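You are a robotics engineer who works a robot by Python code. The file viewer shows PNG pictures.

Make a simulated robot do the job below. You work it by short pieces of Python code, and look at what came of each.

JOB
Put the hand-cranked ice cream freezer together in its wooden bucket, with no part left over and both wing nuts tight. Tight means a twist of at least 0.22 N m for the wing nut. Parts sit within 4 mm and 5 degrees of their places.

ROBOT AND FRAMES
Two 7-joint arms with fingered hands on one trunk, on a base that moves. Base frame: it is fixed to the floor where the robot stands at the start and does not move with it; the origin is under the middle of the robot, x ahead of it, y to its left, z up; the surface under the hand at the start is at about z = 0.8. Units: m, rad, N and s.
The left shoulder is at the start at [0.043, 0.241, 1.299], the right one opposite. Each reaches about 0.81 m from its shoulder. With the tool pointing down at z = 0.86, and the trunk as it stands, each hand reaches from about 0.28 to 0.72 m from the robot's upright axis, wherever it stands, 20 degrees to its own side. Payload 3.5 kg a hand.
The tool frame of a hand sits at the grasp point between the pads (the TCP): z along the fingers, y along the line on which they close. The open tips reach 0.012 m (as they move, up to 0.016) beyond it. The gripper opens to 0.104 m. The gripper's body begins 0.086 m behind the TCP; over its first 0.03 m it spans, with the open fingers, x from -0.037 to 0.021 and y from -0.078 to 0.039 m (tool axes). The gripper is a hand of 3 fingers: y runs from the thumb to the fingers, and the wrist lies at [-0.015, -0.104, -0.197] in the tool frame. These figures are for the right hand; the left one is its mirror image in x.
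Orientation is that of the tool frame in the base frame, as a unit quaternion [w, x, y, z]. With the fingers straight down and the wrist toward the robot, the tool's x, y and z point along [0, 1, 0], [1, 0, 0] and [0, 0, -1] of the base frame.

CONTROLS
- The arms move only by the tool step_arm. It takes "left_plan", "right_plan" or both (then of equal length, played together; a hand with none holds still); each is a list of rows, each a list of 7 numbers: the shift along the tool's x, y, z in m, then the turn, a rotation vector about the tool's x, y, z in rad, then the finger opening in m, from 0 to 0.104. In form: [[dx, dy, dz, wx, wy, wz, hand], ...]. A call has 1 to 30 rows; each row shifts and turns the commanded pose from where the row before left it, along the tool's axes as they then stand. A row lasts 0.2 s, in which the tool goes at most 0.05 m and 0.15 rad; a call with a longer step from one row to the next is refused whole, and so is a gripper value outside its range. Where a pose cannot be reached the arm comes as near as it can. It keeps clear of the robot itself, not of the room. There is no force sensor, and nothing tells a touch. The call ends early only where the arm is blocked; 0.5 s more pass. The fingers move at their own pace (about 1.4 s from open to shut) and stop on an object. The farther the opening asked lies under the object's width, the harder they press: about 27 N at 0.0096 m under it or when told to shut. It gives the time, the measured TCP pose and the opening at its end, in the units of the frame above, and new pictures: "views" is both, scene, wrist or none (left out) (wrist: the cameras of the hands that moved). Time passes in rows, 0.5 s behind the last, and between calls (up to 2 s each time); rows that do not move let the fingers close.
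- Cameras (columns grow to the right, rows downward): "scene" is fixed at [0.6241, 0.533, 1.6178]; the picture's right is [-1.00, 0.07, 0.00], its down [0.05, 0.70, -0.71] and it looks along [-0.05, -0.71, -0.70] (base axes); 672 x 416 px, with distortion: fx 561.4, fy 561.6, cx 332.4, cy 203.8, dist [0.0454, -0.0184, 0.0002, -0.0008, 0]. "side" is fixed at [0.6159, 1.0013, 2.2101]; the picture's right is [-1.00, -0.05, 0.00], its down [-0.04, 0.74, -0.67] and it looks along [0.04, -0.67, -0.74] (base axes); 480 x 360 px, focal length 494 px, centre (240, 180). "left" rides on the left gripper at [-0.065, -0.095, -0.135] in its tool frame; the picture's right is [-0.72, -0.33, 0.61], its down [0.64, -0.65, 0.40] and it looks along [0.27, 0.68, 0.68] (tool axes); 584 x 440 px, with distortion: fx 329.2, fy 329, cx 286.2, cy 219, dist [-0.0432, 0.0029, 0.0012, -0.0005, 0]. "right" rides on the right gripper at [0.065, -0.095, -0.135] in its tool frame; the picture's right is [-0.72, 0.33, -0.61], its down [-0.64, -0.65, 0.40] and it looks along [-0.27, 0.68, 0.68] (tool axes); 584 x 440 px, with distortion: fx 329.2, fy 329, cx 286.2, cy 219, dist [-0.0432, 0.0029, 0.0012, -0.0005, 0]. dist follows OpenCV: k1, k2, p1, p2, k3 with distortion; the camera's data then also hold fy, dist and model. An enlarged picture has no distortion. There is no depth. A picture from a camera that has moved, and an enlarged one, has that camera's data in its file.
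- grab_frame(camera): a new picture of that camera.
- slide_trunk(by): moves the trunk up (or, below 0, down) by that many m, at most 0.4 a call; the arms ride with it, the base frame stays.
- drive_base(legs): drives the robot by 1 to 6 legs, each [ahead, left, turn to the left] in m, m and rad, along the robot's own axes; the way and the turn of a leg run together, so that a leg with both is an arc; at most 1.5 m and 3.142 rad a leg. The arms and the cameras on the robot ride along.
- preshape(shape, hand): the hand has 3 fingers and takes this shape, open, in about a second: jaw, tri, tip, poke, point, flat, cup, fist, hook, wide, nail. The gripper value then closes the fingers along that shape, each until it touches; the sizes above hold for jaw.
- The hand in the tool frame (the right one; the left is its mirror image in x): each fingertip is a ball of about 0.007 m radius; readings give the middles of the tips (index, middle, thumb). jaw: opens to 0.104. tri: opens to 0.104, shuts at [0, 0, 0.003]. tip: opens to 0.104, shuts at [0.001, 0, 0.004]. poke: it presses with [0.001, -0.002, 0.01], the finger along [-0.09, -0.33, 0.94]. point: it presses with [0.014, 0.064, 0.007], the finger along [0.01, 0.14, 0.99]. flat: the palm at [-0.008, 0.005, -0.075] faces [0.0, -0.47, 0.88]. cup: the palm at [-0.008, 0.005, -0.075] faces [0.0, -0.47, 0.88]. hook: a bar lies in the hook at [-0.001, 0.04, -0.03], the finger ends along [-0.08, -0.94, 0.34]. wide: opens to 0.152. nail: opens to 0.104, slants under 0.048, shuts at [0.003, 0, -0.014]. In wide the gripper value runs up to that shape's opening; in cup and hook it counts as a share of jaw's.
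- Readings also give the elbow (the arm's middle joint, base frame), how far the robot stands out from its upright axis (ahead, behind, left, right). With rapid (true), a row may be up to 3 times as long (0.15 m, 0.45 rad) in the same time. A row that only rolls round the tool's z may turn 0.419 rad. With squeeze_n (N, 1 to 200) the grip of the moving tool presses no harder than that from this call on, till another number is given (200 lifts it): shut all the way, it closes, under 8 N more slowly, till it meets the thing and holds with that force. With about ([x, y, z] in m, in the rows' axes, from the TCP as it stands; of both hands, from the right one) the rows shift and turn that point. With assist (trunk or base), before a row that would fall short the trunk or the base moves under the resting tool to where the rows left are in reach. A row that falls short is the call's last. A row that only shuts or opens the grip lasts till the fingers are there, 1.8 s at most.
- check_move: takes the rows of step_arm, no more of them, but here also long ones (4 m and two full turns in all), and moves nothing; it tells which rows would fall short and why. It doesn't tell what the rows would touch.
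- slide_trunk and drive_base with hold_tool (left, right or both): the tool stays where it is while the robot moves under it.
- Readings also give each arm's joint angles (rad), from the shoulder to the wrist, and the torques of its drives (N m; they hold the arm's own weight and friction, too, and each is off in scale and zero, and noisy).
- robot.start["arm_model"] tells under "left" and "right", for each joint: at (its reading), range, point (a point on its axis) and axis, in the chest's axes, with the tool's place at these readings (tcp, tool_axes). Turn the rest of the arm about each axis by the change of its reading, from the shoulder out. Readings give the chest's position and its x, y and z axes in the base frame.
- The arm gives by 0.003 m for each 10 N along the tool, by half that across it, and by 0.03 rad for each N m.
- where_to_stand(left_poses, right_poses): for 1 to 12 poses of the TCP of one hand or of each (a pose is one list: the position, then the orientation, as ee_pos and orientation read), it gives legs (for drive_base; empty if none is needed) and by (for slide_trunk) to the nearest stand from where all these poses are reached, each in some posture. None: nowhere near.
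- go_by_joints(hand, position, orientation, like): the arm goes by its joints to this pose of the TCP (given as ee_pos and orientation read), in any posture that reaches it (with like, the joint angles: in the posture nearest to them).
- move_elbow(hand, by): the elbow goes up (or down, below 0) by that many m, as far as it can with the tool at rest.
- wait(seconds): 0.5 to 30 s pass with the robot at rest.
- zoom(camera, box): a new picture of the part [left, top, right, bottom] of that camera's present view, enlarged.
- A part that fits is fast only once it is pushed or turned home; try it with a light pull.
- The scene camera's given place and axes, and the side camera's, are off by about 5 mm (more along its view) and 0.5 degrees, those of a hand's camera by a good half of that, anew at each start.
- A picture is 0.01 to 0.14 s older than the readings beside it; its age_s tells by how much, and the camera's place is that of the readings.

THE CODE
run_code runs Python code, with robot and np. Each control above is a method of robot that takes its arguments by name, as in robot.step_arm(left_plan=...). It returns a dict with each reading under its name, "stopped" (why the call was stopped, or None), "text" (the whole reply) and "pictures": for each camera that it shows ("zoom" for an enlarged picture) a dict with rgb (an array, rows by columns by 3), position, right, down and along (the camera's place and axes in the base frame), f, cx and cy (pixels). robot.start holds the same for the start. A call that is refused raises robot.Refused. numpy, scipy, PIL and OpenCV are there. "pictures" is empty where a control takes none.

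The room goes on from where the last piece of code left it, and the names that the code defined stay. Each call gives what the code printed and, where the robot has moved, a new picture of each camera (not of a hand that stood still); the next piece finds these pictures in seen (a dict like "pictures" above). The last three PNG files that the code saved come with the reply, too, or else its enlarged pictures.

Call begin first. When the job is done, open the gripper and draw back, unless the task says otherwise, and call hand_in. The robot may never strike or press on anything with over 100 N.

Request:
begin()

```text
The code runs in /workdir/runs/start0.
t: 0.0
left_ee_pos: [0.4715, 0.133, 1.1759]
left_orientation: [0.0, 0.707, 0.707, 0.001]
left_finger_gap: 0.1036
left_shape: jaw
left_fingertips: [[-0.007, 0.0576, 0.0032], [0.0115, 0.0593, 0.004], [0.0005, -0.0585, 0.0018]]
left_joint angles: [1.208, 0.473, -0.784, 2.072, 0.756, -2.011, 1.018]
left_joint torques: [11.9, -1.08, 4.74, 2.79, -0.34, 0.49, 0.04]
left_elbow: [0.3051, 0.3591, 1.2048]
right_ee_pos: [0.4647, -0.2243, 1.1588]
right_orientation: [0.0, 0.707, 0.708, 0.0]
right_finger_gap: 0.1035
right_shape: jaw
right_fingertips: [[0.0065, 0.0587, 0.003], [-0.0108, 0.0587, 0.0042], [0.0001, -0.0591, 0.002]]
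right_joint angles: [0.93, 0.6, -0.436, 2.168, 0.712, -2.007, 0.733]
right_joint torques: [11.86, 1.98, 4.95, 0.93, -0.32, 0.49, 0.09]
right_elbow: [0.2554, -0.4009, 1.1521]
trunk travel left (down, up): [-0.395, 0.359]
robot x, y, heading: [0.0013, -0.0011, -0.0]
stands out: [0.548, 0.24, 0.432, 0.473]
chest position: [0.0231, -0.0004, 1.3007]
chest axes: [[0.9979, 0.0, -0.0644], [0.0, 1.0, 0.0], [0.0644, 0.0, 0.9979]]
at 0 s; pictures: scene, right, left, side
```

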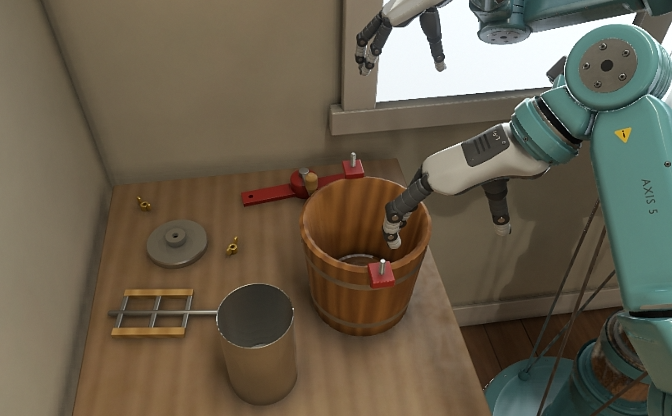

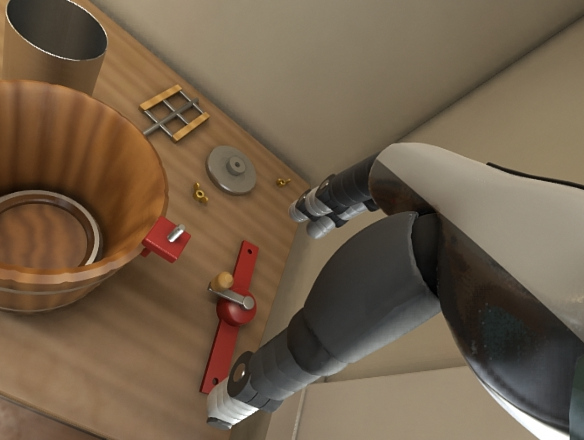

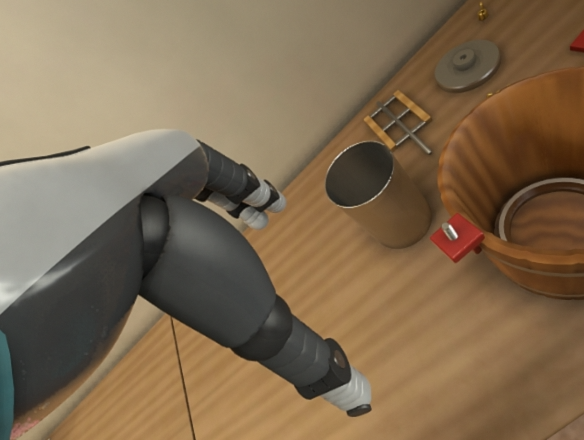

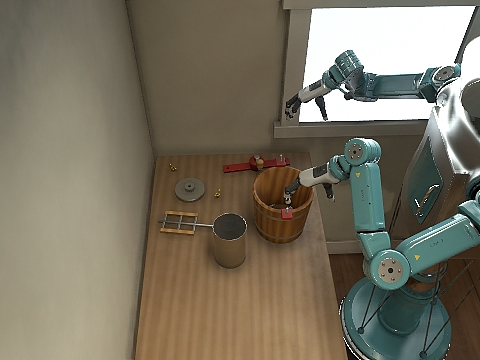

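```python
import numpy as np, cv2, json
from PIL import Image
print(robot.start.keys())
for k,v in robot.start['pictures'].items():
    print(k,{a:(b if a!='rgb' else b.shape) for a,b in v.items()})
print(robot.start['arm_model'])
z1=robot.zoom(camera='scene',box=[90,180,270,350])
z2=robot.zoom(camera='scene',box=[230,130,440,340])
z3=robot.zoom(camera='right',box=[130,170,330,410])
for i,z in enumerate([z1,z2,z3]):
    p=z['pictures']['zoom']; print({a:(b if a!='rgb' else b.shape) for a,b in p.items()})
```

```text
dict_keys(['stopped', 'text', 't', 'left_ee_pos', 'left_orientation', 'left_finger_gap', 'left_shape', 'left_fingertips', 'left_joint angles', 'left_joint torques', 'left_elbow', 'right_ee_pos', 'right_orientation', 'right_finger_gap', 'right_shape', 'right_fingertips', 'right_joint angles', 'right_joint torques', 'right_elbow', 'trunk travel left (down, up)', 'robot x, y, heading', 'stands out', 'chest position', 'chest axes', 'pictures', 'arm_model'])
scene {'position': array([0.6241, 0.533 , 1.6178]), 'right': array([-0.9978,  0.0662,  0.    ]), 'down': array([ 0.0465,  0.7003, -0.7123]), 'along': array([-0.0472, -0.7107, -0.7019]), 'f': 561.4, 'cx': 332.4, 'cy': 203.8, 'fy': 561.6, 'dist': array([ 0.0454, -0.0184,  0.0002, -0.0008,  0.    ]), 'model': 'radial', 'age_s': 0.032, 'rgb': (416, 672, 3)}
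right {'position': array([ 0.3706, -0.1604,  1.2927]), 'right': array([ 0.3271, -0.7181,  0.6143]), 'down': array([-0.6524, -0.6419, -0.403 ]), 'along': array([ 0.6837, -0.269 , -0.6785]), 'f': 329.2, 'cx': 286.2, 'cy': 219.0, 'fy': 329.0, 'dist': array([-0.0432,  0.0029,  0.0012, -0.0005,  0.    ]), 'model': 'radial', 'age_s': 0.025, 'rgb': (440, 584, 3)}
left {'position': array([0.3778, 0.0689, 1.3128]), 'right': array([-0.3255, -0.7197, -0.6133]), 'down': array([-0.6533,  0.6401, -0.4044]), 'along': array([ 0.6836,  0.2691, -0.6784]), 'f': 329.2, 'cx': 286.2, 'cy': 219.0, 'fy': 329.0, 'dist': array([-0.0432,  0.0029,  0.0012, -0.0005,  0.    ]), 'model': 'radial', 'age_s': 0.028, 'rgb': (440, 584, 3)}
side {'position': array([0.6159, 1.0013, 2.2101]), 'right': array([-0.9985, -0.0547,  0.    ]), 'down': array([-0.0406,  0.7423, -0.6688]), 'along': array([ 0.0366, -0.6678, -0.7434]), 'f': 494.5, 'cx': 240.0, 'cy': 180.0, 'age_s': 0.03, 'rgb': (360, 480, 3)}
{'left': {'at': [1.20829, 0.47229, -0.78383, 2.07223, 0.75503, -2.0101, 1.01753], 'range': [[-1.15192, 2.96706], [-0.40143, 2.56563], [-2.56563, 2.56563], [0.03491, 2.51327], [-2.86234, 2.86234], [-2.00713, 2.00713], [-3.00197, 3.00197]], 'point': [[0.02, 0.1735, 0.0], [0.02, 0.2405, 0.0], [0.0953, 0.2817, -0.0286], [0.287, 0.3597, -0.0795], [0.323, 0.2938, -0.0235], [0.3388, 0.1481, 0.0962], [0.3746, 0.1481, 0.0545]], 'axis': [[0.0, -1.0, 0.0], [0.3547, 0.0, 0.935], [-0.8326, -0.4549, 0.3159], [0.0508, -0.6306, -0.7744], [-0.0834, 0.77, -0.6325], [-0.6451, -0.5255, -0.5547], [-0.652, 0.0, 0.7582]], 'slides': [False, False, False, False, False, False, False], 'tcp': [0.4557, 0.133, -0.0939], 'tool_axes': [[-0.0001, 1.0, -0.0001], [0.9979, 0.0001, 0.0644], [0.0644, 0.0, -0.9979]]}, 'right': {'at': [0.92974, 0.60039,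 -0.43668, 2.16787, 0.71175, -2.00765, 0.73286], 'range': [[-1.15192, 2.96706], [-0.40143, 2.56563], [-2.56563, 2.56563], [0.03491, 2.51327], [-2.86234, 2.86234], [-2.00713, 2.00713], [-3.00197, 3.00197]], 'point': [[0.02, -0.1735, 0.0], [0.02, -0.2405, 0.0], [0.0798, -0.2916, -0.0446], [0.2405, -0.4009, -0.1321], [0.289, -0.3547, -0.0667], [0.3334, -0.2399, 0.0772], [0.3693, -0.2399, 0.0355]], 'axis': [[0.0, -1.0, 0.0], [-0.598, 0.0, -0.8015], [0.6613, -0.565, -0.4935], [-0.1574, -0.7477, 0.6451], [0.2347, 0.6062, 0.7599], [0.5074, -0.7432, 0.4361], [0.6519, 0.0001, -0.7583]], 'slides': [False, False, False, False, False, False, False], 'tcp': [0.4503, -0.2248, -0.1129], 'tool_axes': [[-0.0001, 1.0, 0.0], [0.9979, 0.0001, 0.0643], [0.0643, 0.0, -0.9979]]}}
{'position': array([0.6241, 0.533 , 1.6178]), 'right': array([-0.9978,  0.0662,  0.    ]), 'down': array([ 0.0465,  0.7003, -0.7123]), 'along': array([-0.0472, -0.7107, -0.7019]), 'f': 1379.0, 'cx': 707.3, 'cy': 58.3, 'age_s': 0.032, 'rgb': (416, 672, 3)}
{'position': array([0.6241, 0.533 , 1.6178]), 'right': array([-0.9978,  0.0662,  0.    ]), 'down': array([ 0.0465,  0.7003, -0.7123]), 'along': array([-0.0472, -0.7107, -0.7019]), 'f': 1114.9, 'cx': 330.6, 'cy': 146.3, 'age_s': 0.032, 'rgb': (416, 672, 3)}
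{'position': array([ 0.3706, -0.1604,  1.2927]), 'right': array([ 0.3271, -0.7181,  0.6143]), 'down': array([-0.6524, -0.6419, -0.403 ]), 'along': array([ 0.6837, -0.269 , -0.6785]), 'f': 595.2, 'cx': 396.0, 'cy': 89.7, 'age_s': 0.025, 'rgb': (443, 584, 3)}
at 0 s; pictures: 002_zoom.png, 003_zoom.png, 004_zoom.png
```

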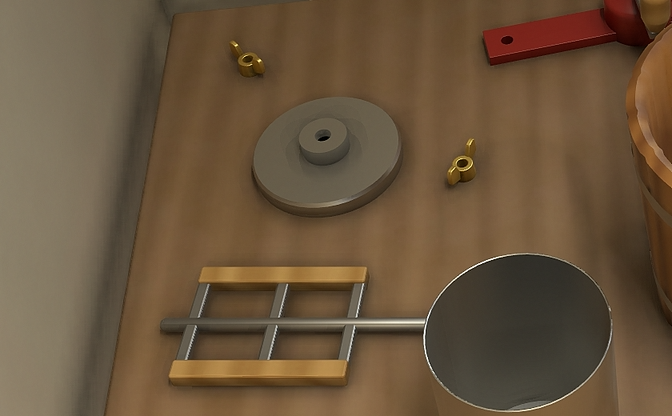

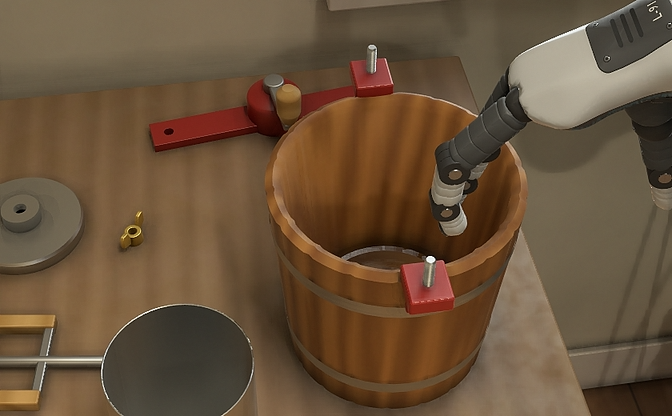

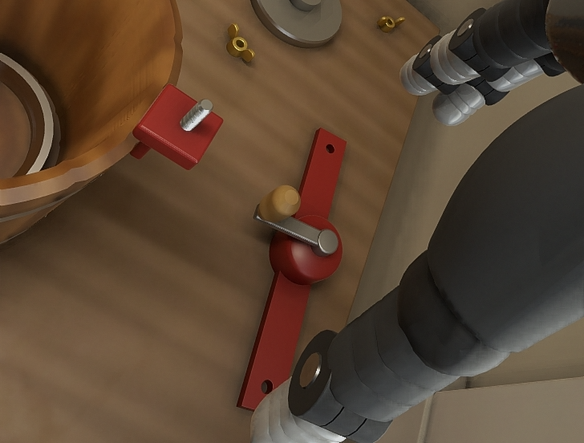

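```python
from scipy.spatial.transform import Rotation as Rot
from scipy.optimize import least_squares
np.set_printoptions(precision=4,suppress=True,linewidth=160)
def Kof(p): return np.array([[p['f'],0,p['cx']],[0,p.get('fy',p['f']),p['cy']],[0,0,1.]])
def Rof(p):
    M=np.array([p['right'],p['down'],p['along']]).T
    u,s,vt=np.linalg.svd(M); return u@vt
def ray(p,uv):
    d=p.get('dist',None)
    if d is None: x=np.array([(uv[0]-p['cx'])/p['f'],(uv[1]-p['cy'])/p.get('fy',p['f'])])
    else: x=cv2.undistortPoints(np.array([[uv]],float),Kof(p),np.array(d,float))[0,0]
    v=Rof(p)@np.array([x[0],x[1],1]); return np.array(p['position'],float),v/np.linalg.norm(v)
def onz(p,uv,z):
    o,v=ray(p,uv); return o+v*(z-o[2])/v[2]
def proj(p,X):
    X=np.atleast_2d(np.array(X,float)); c=(X-p['position'])@Rof(p)
    d=p.get('dist',np.zeros(5))
    uv,_=cv2.projectPoints(c,np.zeros(3),np.zeros(3),Kof(p),np.array(d,float)); uv=uv[:,0]
    return uv[0] if len(uv)==1 else uv
def tri(*obs):
    A=np.zeros((3,3));b=np.zeros(3);rs=[]
    for p,uv in obs:
        o,v=ray(p,uv);M=np.eye(3)-np.outer(v,v);A+=M;b+=M@o;rs.append((o,M))
    X=np.linalg.solve(A,b)
    return X,np.array([np.linalg.norm(M@(X-o)) for o,M in rs])
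def save(p,name,s=1,box=None):
    im=p['rgb'] if isinstance(p,dict) else p
    im=Image.fromarray(np.asarray(im,np.uint8))
    if box: im=im.crop(box)
    if s!=1: im=im.resize((int(im.width*s),int(im.height*s)),Image.BICUBIC)
    im.save(name)
S0=robot.start['pictures']
Z=[z['pictures']['zoom'] for z in (z1,z2,z3)]
print('stud R top',tri((Z[1],(371,47)),(Z[2],(207,105))))
print('nut1',tri((Z[0],(462,163)),(Z[2],(240,44))))
print('nut2',tri((Z[0],(247,59)),(Z[2],(389,22))))
print('bar hole far',tri((Z[0],(506,40)),(Z[2],(330,148))))
print('crank hub',tri((Z[1],(273,80)),(Z[2],(328,240))))
print('studL top',tri((Z[1],(430,259)),(S0['left'],(446,228))))
print('lid hole',tri((Z[0],(323,135)),(S0['left'],(463,57)),(S0['right'],(237,164))))
za=robot.zoom(camera='left',box=[310,70,490,260])['pictures']['zoom']
zb=robot.zoom(camera='right',box=[0,0,230,170])['pictures']['zoom']
zc=robot.zoom(camera='scene',box=[190,270,330,416])['pictures']['zoom']
```

```text
stud R top (array([ 0.5419, -0.1786,  1.0267]), array([0.0018, 0.0018]))
nut1 (array([ 0.7647, -0.1814,  0.8066]), array([0.004, 0.004]))
nut2 (array([ 0.9503, -0.3065,  0.8067]), array([0.0052, 0.0052]))
bar hole far (array([ 0.7365, -0.3194,  0.805 ]), array([0.0036, 0.0036]))
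crank hub (array([ 0.6242, -0.3443,  0.8495]), array([0.0027, 0.0027]))
studL top (array([0.5237, 0.0496, 1.0275]), array([0.0002, 0.0002]))
lid hole (array([ 0.8701, -0.198 ,  0.8291]), array([0.0029, 0.0035, 0.0063]))
at 0 s; pictures: 005_zoom.png, 006_zoom.png, 007_zoom.png
```

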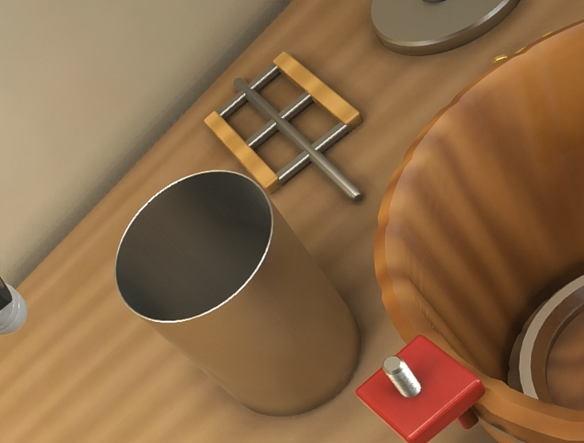

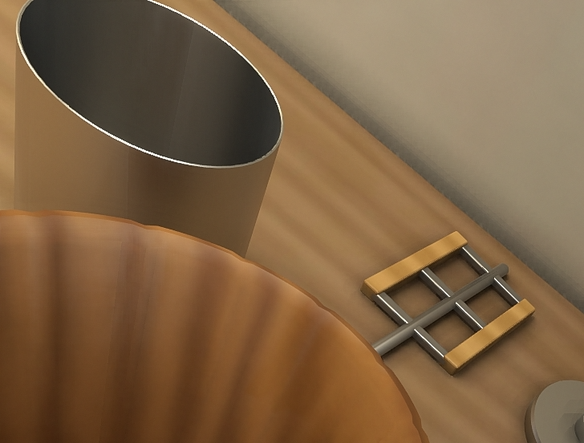

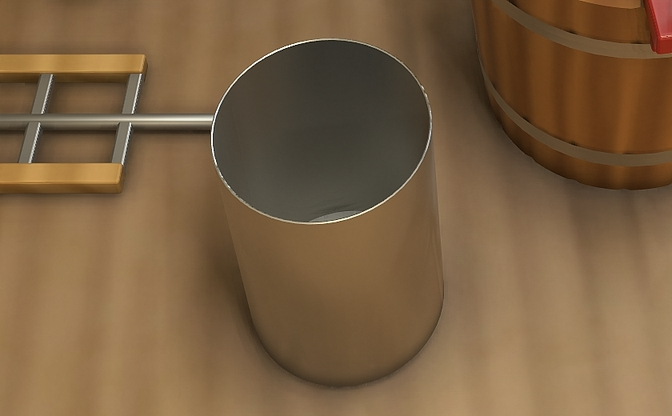

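```python
def fitcirc(obs,x0,fixz=None):
    def res(x):
        r=[]
        for p,pts in obs:
            for uv in pts:
                P=onz(p,uv,x[2] if fixz is None else fixz); r.append(np.hypot(*(P[:2]-x[:2]))-x[3])
        if fixz is not None: r.append(x[2]-fixz)
        return r
    s=least_squares(res,x0); return s.x,np.abs(s.fun).max()
print('can rim',fitcirc([(za,[(116,265),(160,321),(210,171),(272,215),(250,277),(150,200)]),(zb,[(17,25),(283,125),(220,167),(100,125),(220,37)]),(zc,[(211,140),(330,39),(432,120),(310,223)])],[0.7,0.1,0.97,0.05]))
print('can bottom',fitcirc([(za,[(280,415),(359,350),(335,395)]),(zc,[(345,386),(443,300),(275,358),(410,359)])],[0.7,0.1,0.8,0.05],0.8))
print('bucket rim outer',fitcirc([(Z[1],[(265,180),(528,180),(410,92),(350,279),(490,258),(300,122)]),(zb,[(0,211),(200,240),(380,357)]),(za,[(376,260),(430,135),(520,50)])],[0.53,-0.06,1.0,0.11]))
print('dasher tip',tri((za,(357,196)),(za,(357,196))) if False else onz(za,(357,196),0.806))
print('dasher bottom',tri((za,(238,82)),(zb,(507,270)),(Z[0],(161,326))))
print('blade corners')
print(tri((za,(284,52)),(zb,(534,309)),(Z[0],(201,267))))
print(tri((za,(361,113)),(zb,(454,368)),(Z[0],(367,267))))
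print(tri((za,(204,120)),(zb,(456,231)),(Z[0],(169,375))))
print(tri((za,(266,187)),(zb,(363,280)),(Z[0],(346,375))))
```

```text
can rim (array([0.6999, 0.0804, 0.963 , 0.0529]), np.float64(0.007668272087906089))
can bottom (array([0.7015, 0.0803, 0.8   , 0.0513]), np.float64(0.0008173932049844873))
bucket rim outer (array([ 0.5323, -0.0659,  0.9854,  0.1035]), np.float64(0.005202146209627237))
dasher tip [ 0.7713 -0.036   0.806 ]
dasher bottom (array([ 0.969 , -0.0485,  0.8006]), array([0.0038, 0.0064, 0.0031]))
blade corners
(array([ 0.9463, -0.0909,  0.8092]), array([0.0036, 0.0076, 0.0043]))
(array([ 0.8268, -0.0844,  0.8092]), array([0.0038, 0.0072, 0.0035]))
(array([ 0.9502, -0.0006,  0.8104]), array([0.004 , 0.0075, 0.0038]))
(array([0.8314, 0.0063, 0.8111]), array([0.0041, 0.0067, 0.0027]))
at 0 s; pictures: none, as the robot has not moved
```

```python
from scipy.spatial.transform import Slerp
ST=dict(robot.start)
def upd(r):
    for k,v in r.items():
        if k not in('pictures','text'): ST[k]=v
    if r.get('stopped'): print('STOPPED:',r['stopped'])
    return r
def q2R(q): return Rot.from_quat([q[1],q[2],q[3],q[0]]).as_matrix()
def R2q(R):
    q=Rot.from_matrix(R).as_quat(); return [float(q[3]),float(q[0]),float(q[1]),float(q[2])]
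def pose(h): return np.array(ST[h+'_ee_pos'],float),q2R(ST[h+'_orientation'])
RD=np.array([[0,1,0],[1,0,0],[0,0,-1.]]).T
def Rz(d): return Rot.from_euler('z',d,degrees=True).as_matrix()
def Ry(d): return Rot.from_euler('y',d,degrees=True).as_matrix()
def Rx(d): return Rot.from_euler('x',d,degrees=True).as_matrix()
def ori(yaw=0,pitch=0,roll=0):
    # pitch>0: fingers lean forward (wrist lower, toward robot); roll about the closing axis
    return Rz(yaw)@Ry(-pitch)@RD@Ry(roll)
GRIP={'left':0.104,'right':0.104}
def mkrows(p0,R0,wps,g,v=0.03,w=0.12):
    rows=[];p=p0.copy();R=R0.copy()
    for p1,R1 in wps:
        p1=np.array(p1,float)
        rv=Rot.from_matrix(R.T@R1).as_rotvec()
        n=max(1,int(np.ceil(max(np.linalg.norm(p1-p)/v,np.linalg.norm(rv)/w)-1e-6)))
        dp=(p1-p)/n;dR=Rot.from_rotvec(rv/n).as_matrix()
        for i in range(n):
            rows.append([float(a) for a in list(R.T@dp)+list(rv/n)+[g]]);R=R@dR
        p=p1
    return rows
def chk(h,wps,v=0.05,w=0.15):
    p,R=pose(h); rows=mkrows(p,R,wps,GRIP[h],v=10,w=10)
    r=robot.check_move(**{h+'_plan':rows}); return r['text']
def wts(h,poses):
    r=robot.where_to_stand(**{h+'_poses':[list(map(float,p))+R2q(R) for p,R in poses]}); return r['text']
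print(wts('right',[([0.95,-0.307,0.81],ori(0))]))
print(wts('right',[([0.87,-0.198,0.82],ori(0))]))
print(wts('left',[([0.70,0.08,0.94],ori(0)),([0.70,0.08,1.2],ori(0)),([0.533,-0.065,1.2],ori(0)),([0.533,-0.065,0.95],ori(0))]))
print(chk('left',[([0.65,0.133,1.17],ori(0))]))
print(robot.start['text'])
```

```text
legs: [[0.225, -0.15, 0.0], [0.0, 0.0, 0.524]]
by: -0.1
legs: [[0.15, 0.0, 0.0], [0.0, 0.0, 0.262]]
by: -0.2
legs: [[0.15, 0.0, 0.0]]
by: 0.0
every row is in reach
left fingertips at the last pose, as now bent (base frame): [[0.708, 0.127, 1.168], [0.709, 0.144, 1.167], [0.591, 0.133, 1.169]]
t: 0.0
left_ee_pos: [0.4715, 0.133, 1.1759]
left_orientation: [0.0, 0.707, 0.707, 0.001]
left_finger_gap: 0.1036
left_shape: jaw
left_fingertips: [[-0.007, 0.0576, 0.0032], [0.0115, 0.0593, 0.004], [0.0005, -0.0585, 0.0018]]
left_joint angles: [1.208, 0.473, -0.784, 2.072, 0.756, -2.011, 1.018]
left_joint torques: [11.9, -1.08, 4.74, 2.79, -0.34, 0.49, 0.04]
left_elbow: [0.3051, 0.3591, 1.2048]
right_ee_pos: [0.4647, -0.2243, 1.1588]
right_orientation: [0.0, 0.707, 0.708, 0.0]
right_finger_gap: 0.1035
right_shape: jaw
right_fingertips: [[0.0065, 0.0587, 0.003], [-0.0108, 0.0587, 0.0042], [0.0001, -0.0591, 0.002]]
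right_joint angles: [0.93, 0.6, -0.436, 2.168, 0.712, -2.007, 0.733]
right_joint torques: [11.86, 1.98, 4.95, 0.93, -0.32, 0.49, 0.09]
right_elbow: [0.2554, -0.4009, 1.1521]
trunk travel left (down, up): [-0.395, 0.359]
robot x, y, heading: [0.0013, -0.0011, -0.0]
stands out: [0.548, 0.24, 0.432, 0.473]
chest position: [0.0231, -0.0004, 1.3007]
chest axes: [[0.9979, 0.0, -0.0644], [0.0, 1.0, 0.0], [0.0644, 0.0, 0.9979]]
at 0 s; pictures: scene, side
```

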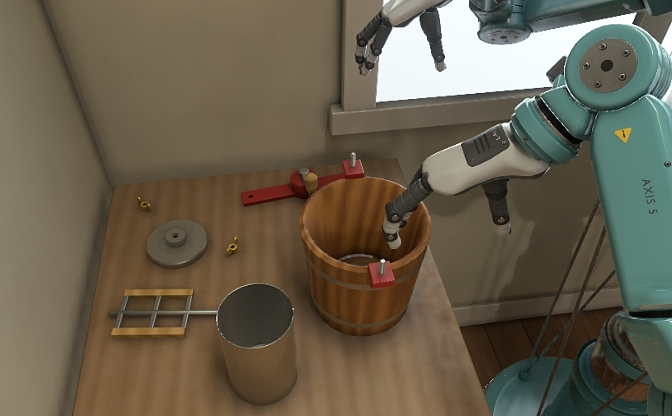

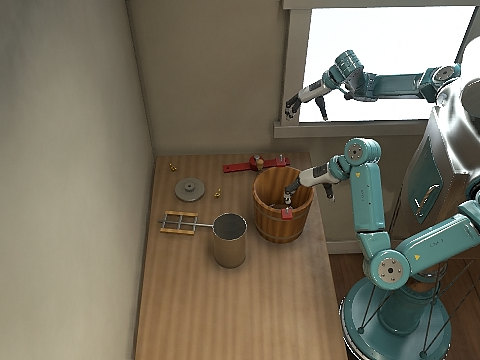

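```python
sc=S0['scene'];sd=S0['side']
for uv in [(490,416),(398,158),(113,186),(73,416)]: print('table',onz(sc,uv,0.8))
for uv in [(342,360),(311,149),(157,156),(136,360)]: print('table side',onz(sd,uv,0.8))
print('floor wall',onz(sc,(500,322),0),onz(sd,(345,254),0))
print('sill',tri((sc,(329,107)),(sd,(274,123))),tri((sc,(332,135)),(sd,(275,137))))
print('window corner',tri((sc,(377,101)),(sd,(300,121))))
print('base',onz(sd,(340,315),0.1),onz(sd,(452,320),0.1))
robot.zoom(camera='side',box=[300,200,480,360])
robot.zoom(camera='scene',box=[420,230,672,416])
robot.zoom(camera='left',box=[400,300,584,440])
```

```text
table [0.3644 0.17   0.8   ]
table [ 0.4113 -0.4325  0.8   ]
table [ 1.0315 -0.3799  0.8   ]
table [0.9829 0.1271 0.8   ]
table side [0.3528 0.4171 0.8   ]
table side [ 0.4064 -0.4504  0.8   ]
table side [ 1.0248 -0.3765  0.8   ]
table side [0.9471 0.4496 0.8   ]
floor wall [-0.0106 -0.502   0.    ] [ 0.1403 -0.4878  0.    ]
sill (array([ 0.5646, -0.4517,  0.9317]), array([0.0013, 0.0013])) (array([ 0.5573, -0.4576,  0.8528]), array([0.002, 0.002]))
window corner (array([ 0.4618, -0.4719,  0.9286]), array([0.0003, 0.0003]))
base [ 0.2139 -0.0839  0.1   ] [-0.2957 -0.087   0.1   ]
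at 0 s; pictures: 013_zoom.png, 014_zoom.png, 015_zoom.png
```

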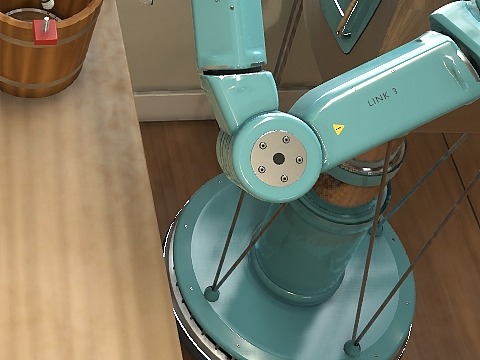

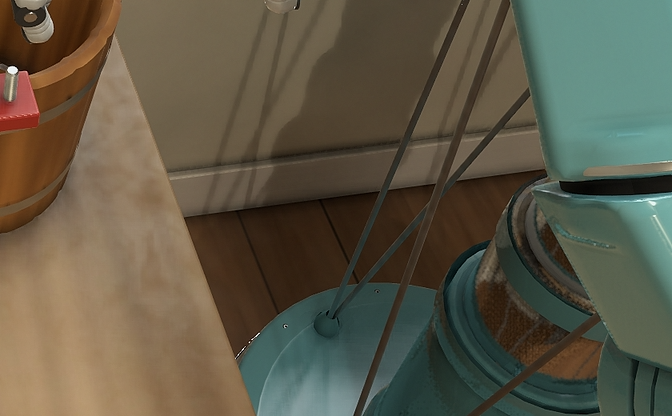

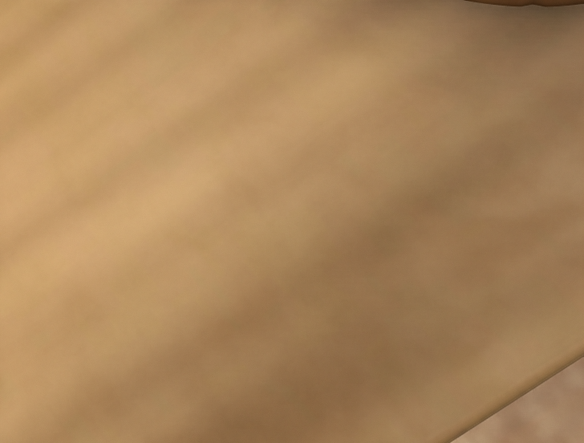

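```python
AM=robot.start['arm_model']
def chest():
    return np.array(ST['chest position'],float),np.array(ST['chest axes'],float).T
def fk(h,q,ch=None,full=False):
    m=AM[h];c,C=ch or chest()
    R=np.eye(3);t=np.zeros(3);pts=[];axs=[]
    for i in range(7):
        a=np.array(m['axis'][i]);a=a/np.linalg.norm(a);p=np.array(m['point'][i])
        pts.append(c+C@(R@p+t));axs.append(C@R@a)
        Ri=Rot.from_rotvec(a*(q[i]-m['at'][i])).as_matrix();ti=p-Ri@p
        t=R@ti+t;R=R@Ri
    T=np.array(m['tool_axes']).T
    P=c+C@(R@np.array(m['tcp'])+t);RR=C@R@T
    return (P,RR,np.array(pts),np.array(axs)) if full else (P,RR)
def ik(h,p,R,q0=None,ch=None,reg=0.003,margin=0.03):
    m=AM[h];lo=np.array(m['range'])[:,0]+margin;hi=np.array(m['range'])[:,1]-margin
    q0=np.clip(np.array(ST[h+'_joint angles'] if q0 is None else q0,float),lo+1e-4,hi-1e-4)
    def res(q):
        P,RR=fk(h,q,ch); return np.r_[P-p,0.2*Rot.from_matrix(R.T@RR).as_rotvec(),reg*(q-q0)]
    s=least_squares(res,q0,bounds=(lo,hi),max_nfev=60)
    return s.x,np.linalg.norm(s.fun[:6])
for h in('left','right'):
    P,RR,pts,axs=fk(h,ST[h+'_joint angles'],full=True);print(P,ST[h+'_ee_pos']);print(pts); print(RR.T@axs[6], RR.T@(pts[5]-P))
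LOG=[]
def rec(r):
    upd(r)
    for k,p in r.get('pictures',{}).items():
        if k in('left','right'):
            p['hand']=k;p['tcp']=pose(k)
    return r
def go(h,wps,g=None,v=0.03,w=0.12,views='none',tail=0,**kw):
    if g is not None: GRIP[h]=g
    p,R=CMD[h] if CMD.get(h) is not None else pose(h)
    rows=mkrows(p,R,wps,GRIP[h],v,w)+[[0,0,0,0,0,0,GRIP[h]]]*tail
    r=None
    for i in range(0,len(rows),30):
        last=i+30>=len(rows)
        r=rec(robot.step_arm(**{h+'_plan':rows[i:i+30]},views=views if last else 'none',**kw))
        if r.get('stopped'): print(r['text'][:600]); break
    P,RR=pose(h);pe,Re=wps[-1]
    print(h,'at',P,'err mm',(P-pe)*1000,'deg',np.degrees(Rot.from_matrix(RR@Re.T).as_rotvec()).round(2),'gap',ST[h+'_finger_gap'],'elbow',ST[h+'_elbow'],'q',ST[h+'_joint angles'])
    return r
CMD={}
print(chk('left',[([0.40,0.33,1.17],ori(0)),([0.30,0.40,1.0],ori(0,-10))]))
print(ik('left',np.array([0.30,0.40,1.0]),ori(0,-10)))
```

```text
[0.4716 0.133  1.1773] [0.4715, 0.133, 1.1759]
[[0.0431 0.1731 1.2994]
 [0.0431 0.2401 1.2994]
 [0.1163 0.2814 1.266 ]
 [0.3043 0.3595 1.2028]
 [0.3439 0.2936 1.2564]
 [0.3675 0.1479 1.3747]
 [0.4005 0.1479 1.3307]]
[-0.     -0.6018 -0.7986] [ 0.0151 -0.1044 -0.1972]
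[ 0.4653 -0.225   1.1594] [0.4647, -0.2243, 1.1588]
[[ 0.0431 -0.1739  1.2994]
 [ 0.0431 -0.2409  1.2994]
 [ 0.0999 -0.292   1.2511]
 [ 0.2547 -0.4012  1.1534]
 [ 0.3072 -0.3551  1.2156]
 [ 0.3607 -0.2403  1.3565]
 [ 0.3939 -0.2403  1.3126]]
[0.     0.6017 0.7986] [-0.0151 -0.1044 -0.1972]
every row is in reach
left fingertips at the last pose, as now bent (base frame): [[0.357, 0.394, 0.988], [0.358, 0.411, 0.987], [0.242, 0.4, 1.01]]
(array([-0.1763,  0.5217,  0.5743,  2.3734,  0.7622, -1.8067,  0.0321]), np.float64(0.00017715151287646643))
at 0 s; pictures: scene, side
```

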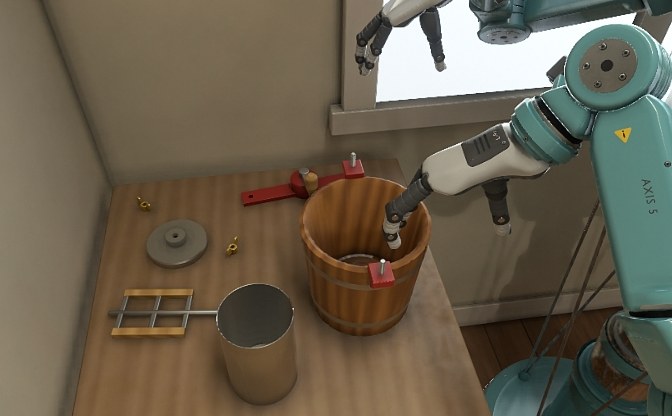

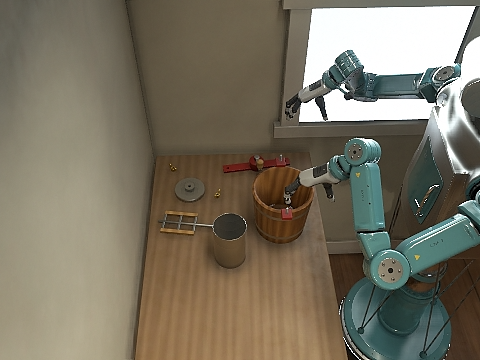

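```python
r=go('left',[([0.40,0.33,1.17],ori(0)),([0.28,0.40,1.0],ori(0,-10))],views='both')
VIEWS=[r['pictures']['left']]
print(r['text'])
```

```text
left at [0.2797 0.3983 0.9997] err mm [-0.3 -1.7 -0.3] deg [-0.09  0.15 -0.15] gap 0.1036 elbow [0.0093, 0.5356, 1.3632] q [0.688, 1.902, -1.196, 2.428, 0.878, -0.682, 0.956]
t: 3.5
left_ee_pos: [0.2797, 0.3983, 0.9997]
left_orientation: [-0.062, 0.705, 0.703, -0.063]
left_finger_gap: 0.1036
left_shape: jaw
left_fingertips: [[-0.007, 0.0576, 0.0032], [0.0115, 0.0593, 0.004], [0.0005, -0.0585, 0.0018]]
left_joint angles: [0.688, 1.902, -1.196, 2.428, 0.878, -0.682, 0.956]
left_joint torques: [2.38, 6.26, 4.2, 2.06, -0.11, 0.41, 0.08]
left_elbow: [0.0093, 0.5356, 1.3632]
right_ee_pos: [0.4647, -0.2243, 1.1587]
right_orientation: [0.0, 0.707, 0.708, 0.0]
right_finger_gap: 0.1035
right_shape: jaw
right_fingertips: [[0.0065, 0.0587, 0.003], [-0.0108, 0.0587, 0.0042], [0.0001, -0.0591, 0.002]]
right_joint angles: [0.93, 0.6, -0.436, 2.168, 0.712, -2.009, 0.733]
right_joint torques: [11.92, 2.12, 4.78, 0.93, -0.31, 0.48, 0.07]
right_elbow: [0.2554, -0.4009, 1.1521]
left joints allow a turn about the tool's z of: [0.175, -0.349]
trunk travel left (down, up): [-0.395, 0.359]
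robot x, y, heading: [0.0013, -0.0011, -0.0]
stands out: [0.541, 0.24, 0.602, 0.473]
chest position: [0.0232, -0.0004, 1.3005]
chest axes: [[0.9979, 0.0, -0.0645], [0.0, 1.0, 0.0], [0.0645, 0.0, 0.9979]]
at 4 s; pictures: scene, left, side
```

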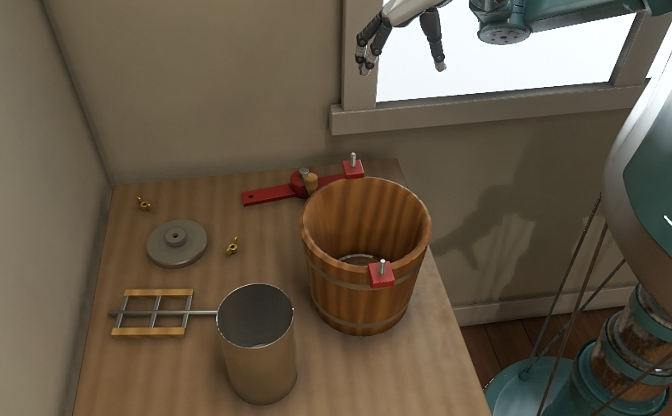

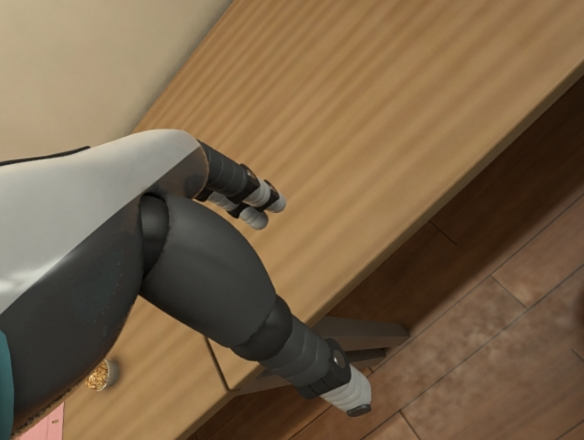

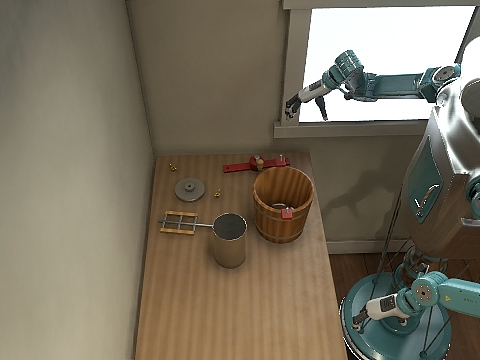

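```python
r=go('left',[([0.40,0.33,1.15],ori(0))])
r=rec(robot.drive_base(legs=[[0.12,0.05,0]]));print(r['text'])
print(chk('left',[([0.74,0.14,1.12],ori(0,-10))]))
```

```text
left at [0.399  0.3309 1.1497] err mm [-1.   0.9 -0.3] deg [0.   0.16 0.  ] gap 0.1036 elbow [0.1057, 0.5391, 1.2781] q [0.935, 1.431, -0.63, 2.346, 1.187, -1.389, 0.869]
t: 7.2
left_ee_pos: [0.522, 0.3813, 1.1487]
left_orientation: [-0.001, 0.708, 0.706, -0.001]
left_finger_gap: 0.1036
left_shape: jaw
left_fingertips: [[-0.007, 0.0576, 0.0032], [0.0115, 0.0593, 0.004], [0.0005, -0.0585, 0.0018]]
left_joint angles: [0.934, 1.431, -0.632, 2.344, 1.183, -1.386, 0.869]
left_joint torques: [6.37, 3.88, 4.95, 1.38, -0.27, 0.6, 0.11]
left_elbow: [0.2232, 0.584, 1.2782]
right_ee_pos: [0.5841, -0.1757, 1.1597]
right_orientation: [0.0, 0.707, 0.707, 0.0]
right_finger_gap: 0.1035
right_shape: jaw
right_fingertips: [[0.0065, 0.0587, 0.003], [-0.0108, 0.0587, 0.0042], [0.0001, -0.0591, 0.002]]
right_joint angles: [0.93, 0.6, -0.436, 2.168, 0.712, -2.009, 0.733]
right_joint torques: [11.92, 2.06, 4.85, 0.98, -0.3, 0.5, 0.1]
right_elbow: [0.378, -0.3527, 1.1546]
trunk travel left (down, up): [-0.394, 0.36]
robot x, y, heading: [0.1196, 0.0493, -0.0]
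stands out: [0.541, 0.24, 0.606, 0.474]
chest position: [0.1432, 0.0498, 1.3017]
chest axes: [[0.998, -0.0015, -0.0639], [0.0015, 1.0, 0.0002], [0.0639, -0.0003, 0.998]]
every row is in reach
left fingertips at the last pose, as now bent (base frame): [[0.796, 0.134, 1.107], [0.797, 0.151, 1.106], [0.681, 0.14, 1.128]]
at 7 s; pictures: scene, right, left, side
```

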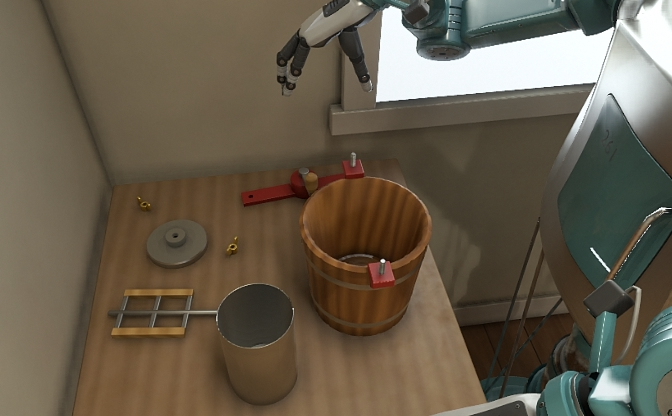

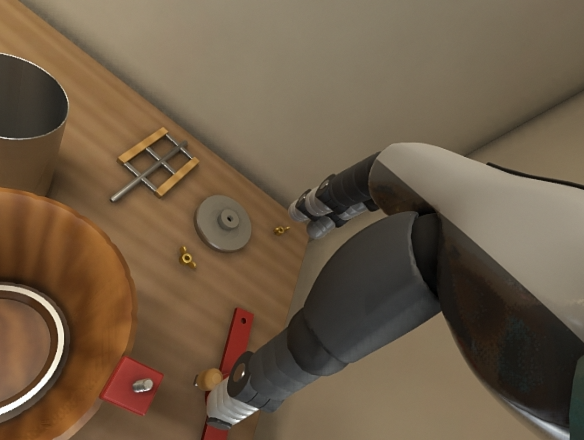

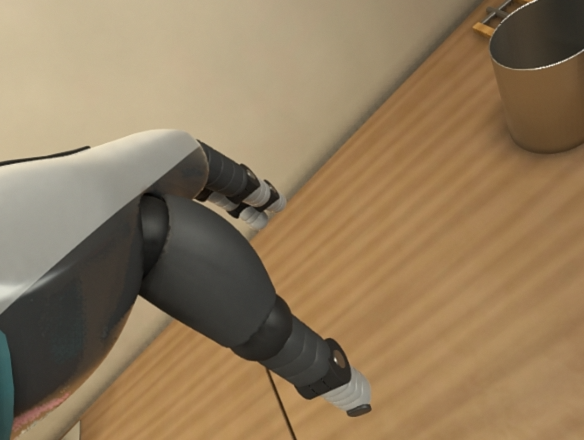

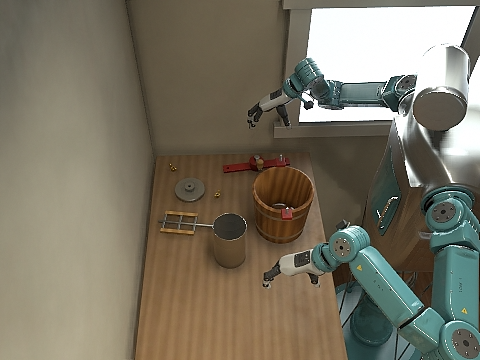

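```python
VIEWS+= [r['pictures']['right'],r['pictures']['left']]
def zoom(cam,box):
    r=robot.zoom(camera=cam,box=[int(round(b)) for b in box]);p=r['pictures']['zoom'];p['cam']=cam
    if cam in('left','right'): p['hand']=cam;p['tcp']=pose(cam)
    return p
def grab(cam):
    r=rec(robot.grab_frame(camera=cam));p=r['pictures'][cam];p['cam']=cam
    if cam in('left','right'): p['hand']=cam;p['tcp']=pose(cam)
    return p
def zoomat(cam,X,half=50,base=None):
    b=base or grab(cam);uv=proj(b,X);H,W=b['rgb'].shape[:2];hw=half*W/H
    u=np.clip(uv[0],hw,W-hw);v=np.clip(uv[1],half,H-half)
    return zoom(cam,[u-hw,v-half,u+hw,v+half])
r=go('left',[([0.76,0.15,1.10],ori(0,-15))],views='both')
VIEWS.append(r['pictures']['left'])
zcan=zoomat('left',[0.70,0.08,0.82],60)
```

```text
Traceback (most recent call last):
  File "code9", line 2, in <module>
    VIEWS+= [r['pictures']['right'],r['pictures']['left']]
             ~~~~~~~~~~~~~^^^^^^^^^
KeyError: 'right'
at 7 s; pictures: none, as the robot has not moved
```

```python
def zoom(cam,box):
    r=robot.zoom(camera=cam,box=[int(round(b)) for b in box]);p=r['pictures']['zoom'];p['cam']=cam
    if cam in('left','right'): p['hand']=cam;p['tcp']=pose(cam)
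    return p
def grab(cam):
    r=rec(robot.grab_frame(camera=cam));p=r['pictures'][cam];p['cam']=cam
    if cam in('left','right'): p['hand']=cam;p['tcp']=pose(cam)
    return p
def zoomat(cam,X,half=50,base=None):
    b=base or grab(cam);uv=proj(b,X);H,W=b['rgb'].shape[:2];hw=half*W/H
    u=np.clip(uv[0],hw,W-hw);v=np.clip(uv[1],half,H-half)
    return zoom(cam,[u-hw,v-half,u+hw,v+half])
vR1=grab('right')
r=go('left',[([0.76,0.15,1.10],ori(0,-15))],views='both')
vL1=r['pictures']['left']
zcan=zoomat('left',[0.70,0.08,0.82],60)
```

```text
left at [0.7617 0.1503 1.0993] err mm [ 1.7  0.3 -0.7] deg [ 0.06  0.03 -0.17] gap 0.1036 elbow [0.4644, 0.2857, 1.2664] q [1.477, 0.059, -0.984, 0.712, 0.824, -1.475, 0.524]
at 10 s; pictures: scene, left, side, 027_zoom.png
```

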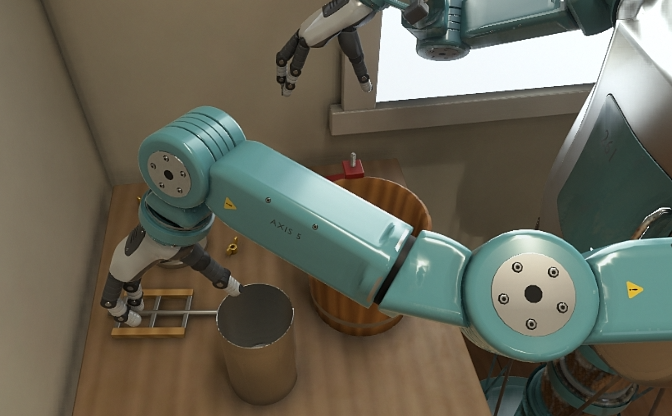

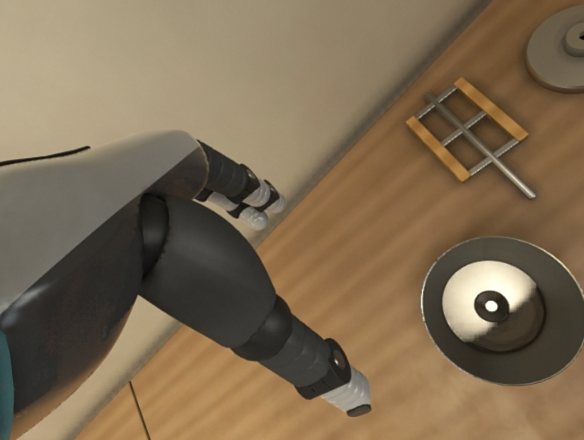

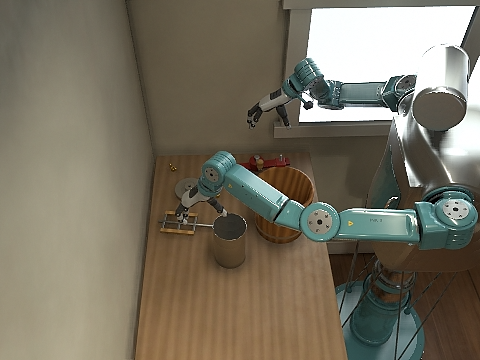

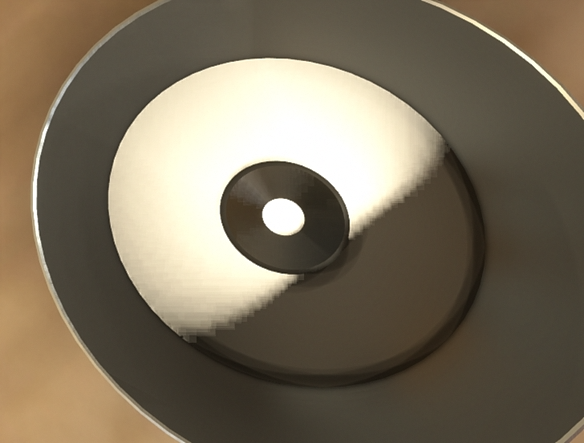

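```python
FEAT={'nut1':[0.765,-0.181,0.810],'nut2':[0.950,-0.307,0.810],'lid':[0.870,-0.198,0.829],'studR':[0.542,-0.179,1.027],'studL':[0.524,0.050,1.027],
'holeF':[0.7365,-0.3194,0.806],'cap':[0.624,-0.344,0.8495],'holeN':[0.512,-0.365,0.806]}
def ortho(p,X,half=0.02,res=0.0002,u=(0,-1,0),v=(-1,0,0)):
    # picture right = u, picture down = v  (default: seen from above, robot at the bottom)
    n=int(round(2*half/res));a=(np.arange(n)-(n-1)/2)*res
    A,B=np.meshgrid(a,a);P=np.array(X,float)+A[...,None]*np.array(u,float)+B[...,None]*np.array(v,float)
    uv=proj(p,P.reshape(-1,3)).reshape(n,n,2).astype(np.float32)
    return cv2.remap(np.asarray(p['rgb'],np.uint8),uv[...,0],uv[...,1],cv2.INTER_CUBIC)
def montage(ims,cols,labels=None):
    h=max(i.shape[0] for i in ims);w=max(i.shape[1] for i in ims);rows=(len(ims)+cols-1)//cols
    M=np.zeros((rows*h,cols*w,3),np.uint8)
    for k,i in enumerate(ims):
        y,x=(k//cols)*h,(k%cols)*w;M[y:y+i.shape[0],x:x+i.shape[1]]=i
        if labels: cv2.putText(M,labels[k],(x+2,y+12),cv2.FONT_HERSHEY_SIMPLEX,0.42,(0,255,0),1)
    return M
OBS=[]
def collect(cam,tag,feats=None):
    b=grab(cam);H,W=b['rgb'].shape[:2];out=[]
    for k in feats or FEAT:
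        X=np.array(FEAT[k]);c=(X-b['position'])@Rof(b)
        if c[2]<0.05 or np.hypot(c[0],c[1])/c[2]>1.2: continue
        uv=proj(b,X)
        if not(12<uv[0]<W-12 and 12<uv[1]<H-12): continue
        z=zoomat(cam,X,38 if cam!='side' else 30,b);out.append(dict(tag=tag,cam=cam,feat=k,p=z))
    OBS.extend(out);return out
def show(obs,name,cols=6):
    Image.fromarray(montage([ortho(o['p'],FEAT[o['feat']],0.02,0.00025) for o in obs],cols,[f"{[id(x) for x in OBS].index(id(o))} {o['tag']} {o['feat']}" for o in obs])).save(name)
o=collect('left','L1')+collect('right','R1')
print(chk('left',[([0.72,0.05,1.10],ori(-30,0)),([0.62,0.15,1.14],ori(-60,-10)),([0.55,0.12,1.15],ori(-10,-15))]))
r=go('left',[([0.72,0.05,1.10],ori(-30,0))],views='wrist');vL2=r['pictures']['left']
o+=collect('left','L2')
show(o,'m.png')
```

```text
every row is in reach
left fingertips at the last pose, as now bent (base frame): [[0.602, 0.104, 1.133], [0.605, 0.121, 1.131], [0.491, 0.129, 1.164]]
left at [0.7201 0.0506 1.1014] err mm [0.1 0.6 1.4] deg [ 0.06 -0.1   0.41] gap 0.1036 elbow [0.4576, 0.313, 1.2216] q [1.316, 0.155, -1.028, 1.253, 0.838, -1.311, 0.401]
at 12 s; pictures: scene, left, side, m.png
```

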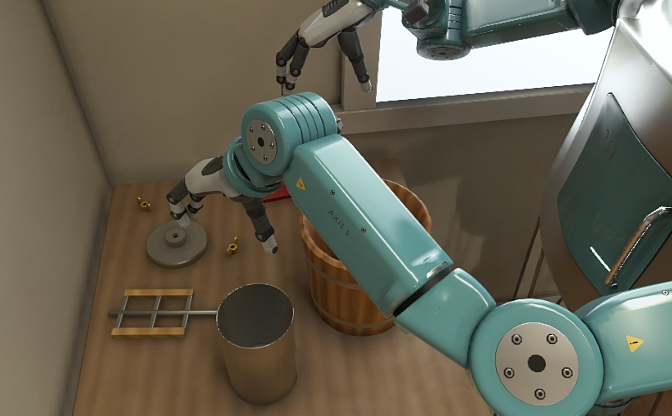

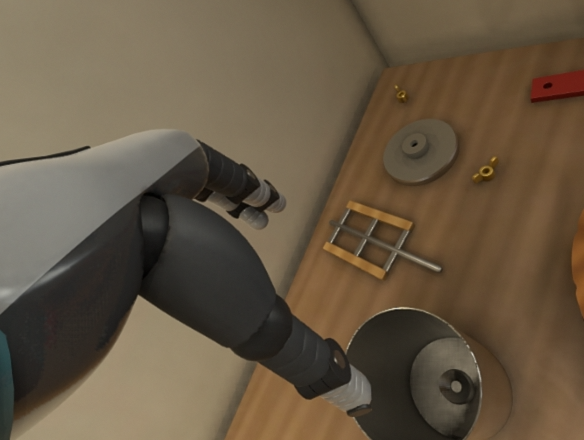

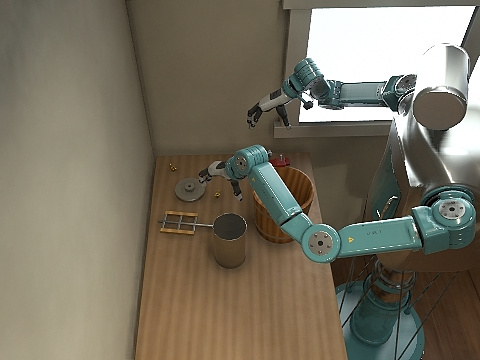

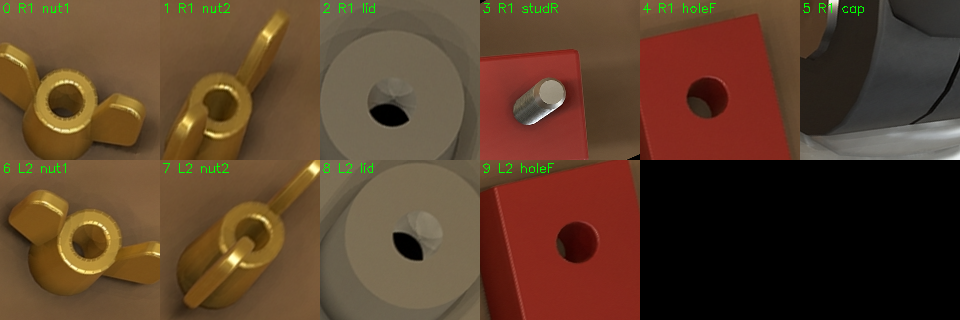

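```python
o=[]
r=go('left',[([0.62,0.13,1.14],ori(-60,-10))],views='wrist');vL3=r['pictures']['left']
o+=collect('left','L3')
r=go('left',[([0.54,0.09,1.15],ori(-15,-12))],views='wrist');vL4=r['pictures']['left']
o+=collect('left','L4')
r=go('left',[([0.55,0.25,1.12],ori(-45,10))],views='wrist');vL5=r['pictures']['left']
o+=collect('left','L5')
r=go('left',[([0.45,0.38,1.12],ori(-10,0))])
o+=collect('scene','S')+collect('side','D')
show(o,'m.png',7)
Image.fromarray(montage([vL3['rgb'],vL4['rgb'],vL5['rgb']],2)).save('v.png')
```

```text
left at [0.617  0.1307 1.1392] err mm [-3.   0.7 -0.8] deg [ 0.14 -0.16  0.12] gap 0.1036 elbow [0.4398, 0.3893, 1.229] q [1.318, 0.417, -0.929, 1.599, 1.271, -1.597, -0.035]
left at [0.5411 0.0888 1.1519] err mm [ 1.1 -1.2  1.9] deg [-0.13 -0.02 -0.19] gap 0.1036 elbow [0.4515, 0.3765, 1.2644] q [1.475, 0.38, -1.155, 1.962, 1.136, -1.799, 1.154]
left at [0.5505 0.2496 1.1181] err mm [ 0.5 -0.4 -1.9] deg [ 0.04  0.06 -0.01] gap 0.1036 elbow [0.2852, 0.5629, 1.2429] q [1.075, 1.206, -0.948, 2.231, 1.321, -0.953, 0.206]
left at [0.4679 0.3605 1.1182] err mm [ 17.9 -19.5  -1.8] deg [-1.24 -1.19 -5.85] gap 0.1036 elbow [0.1571, 0.5966, 1.323] q [1.004, 1.714, -0.916, 2.51, 1.25, -0.956, 0.688]
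at 18 s; pictures: scene, left, side, m.png, v.png
```

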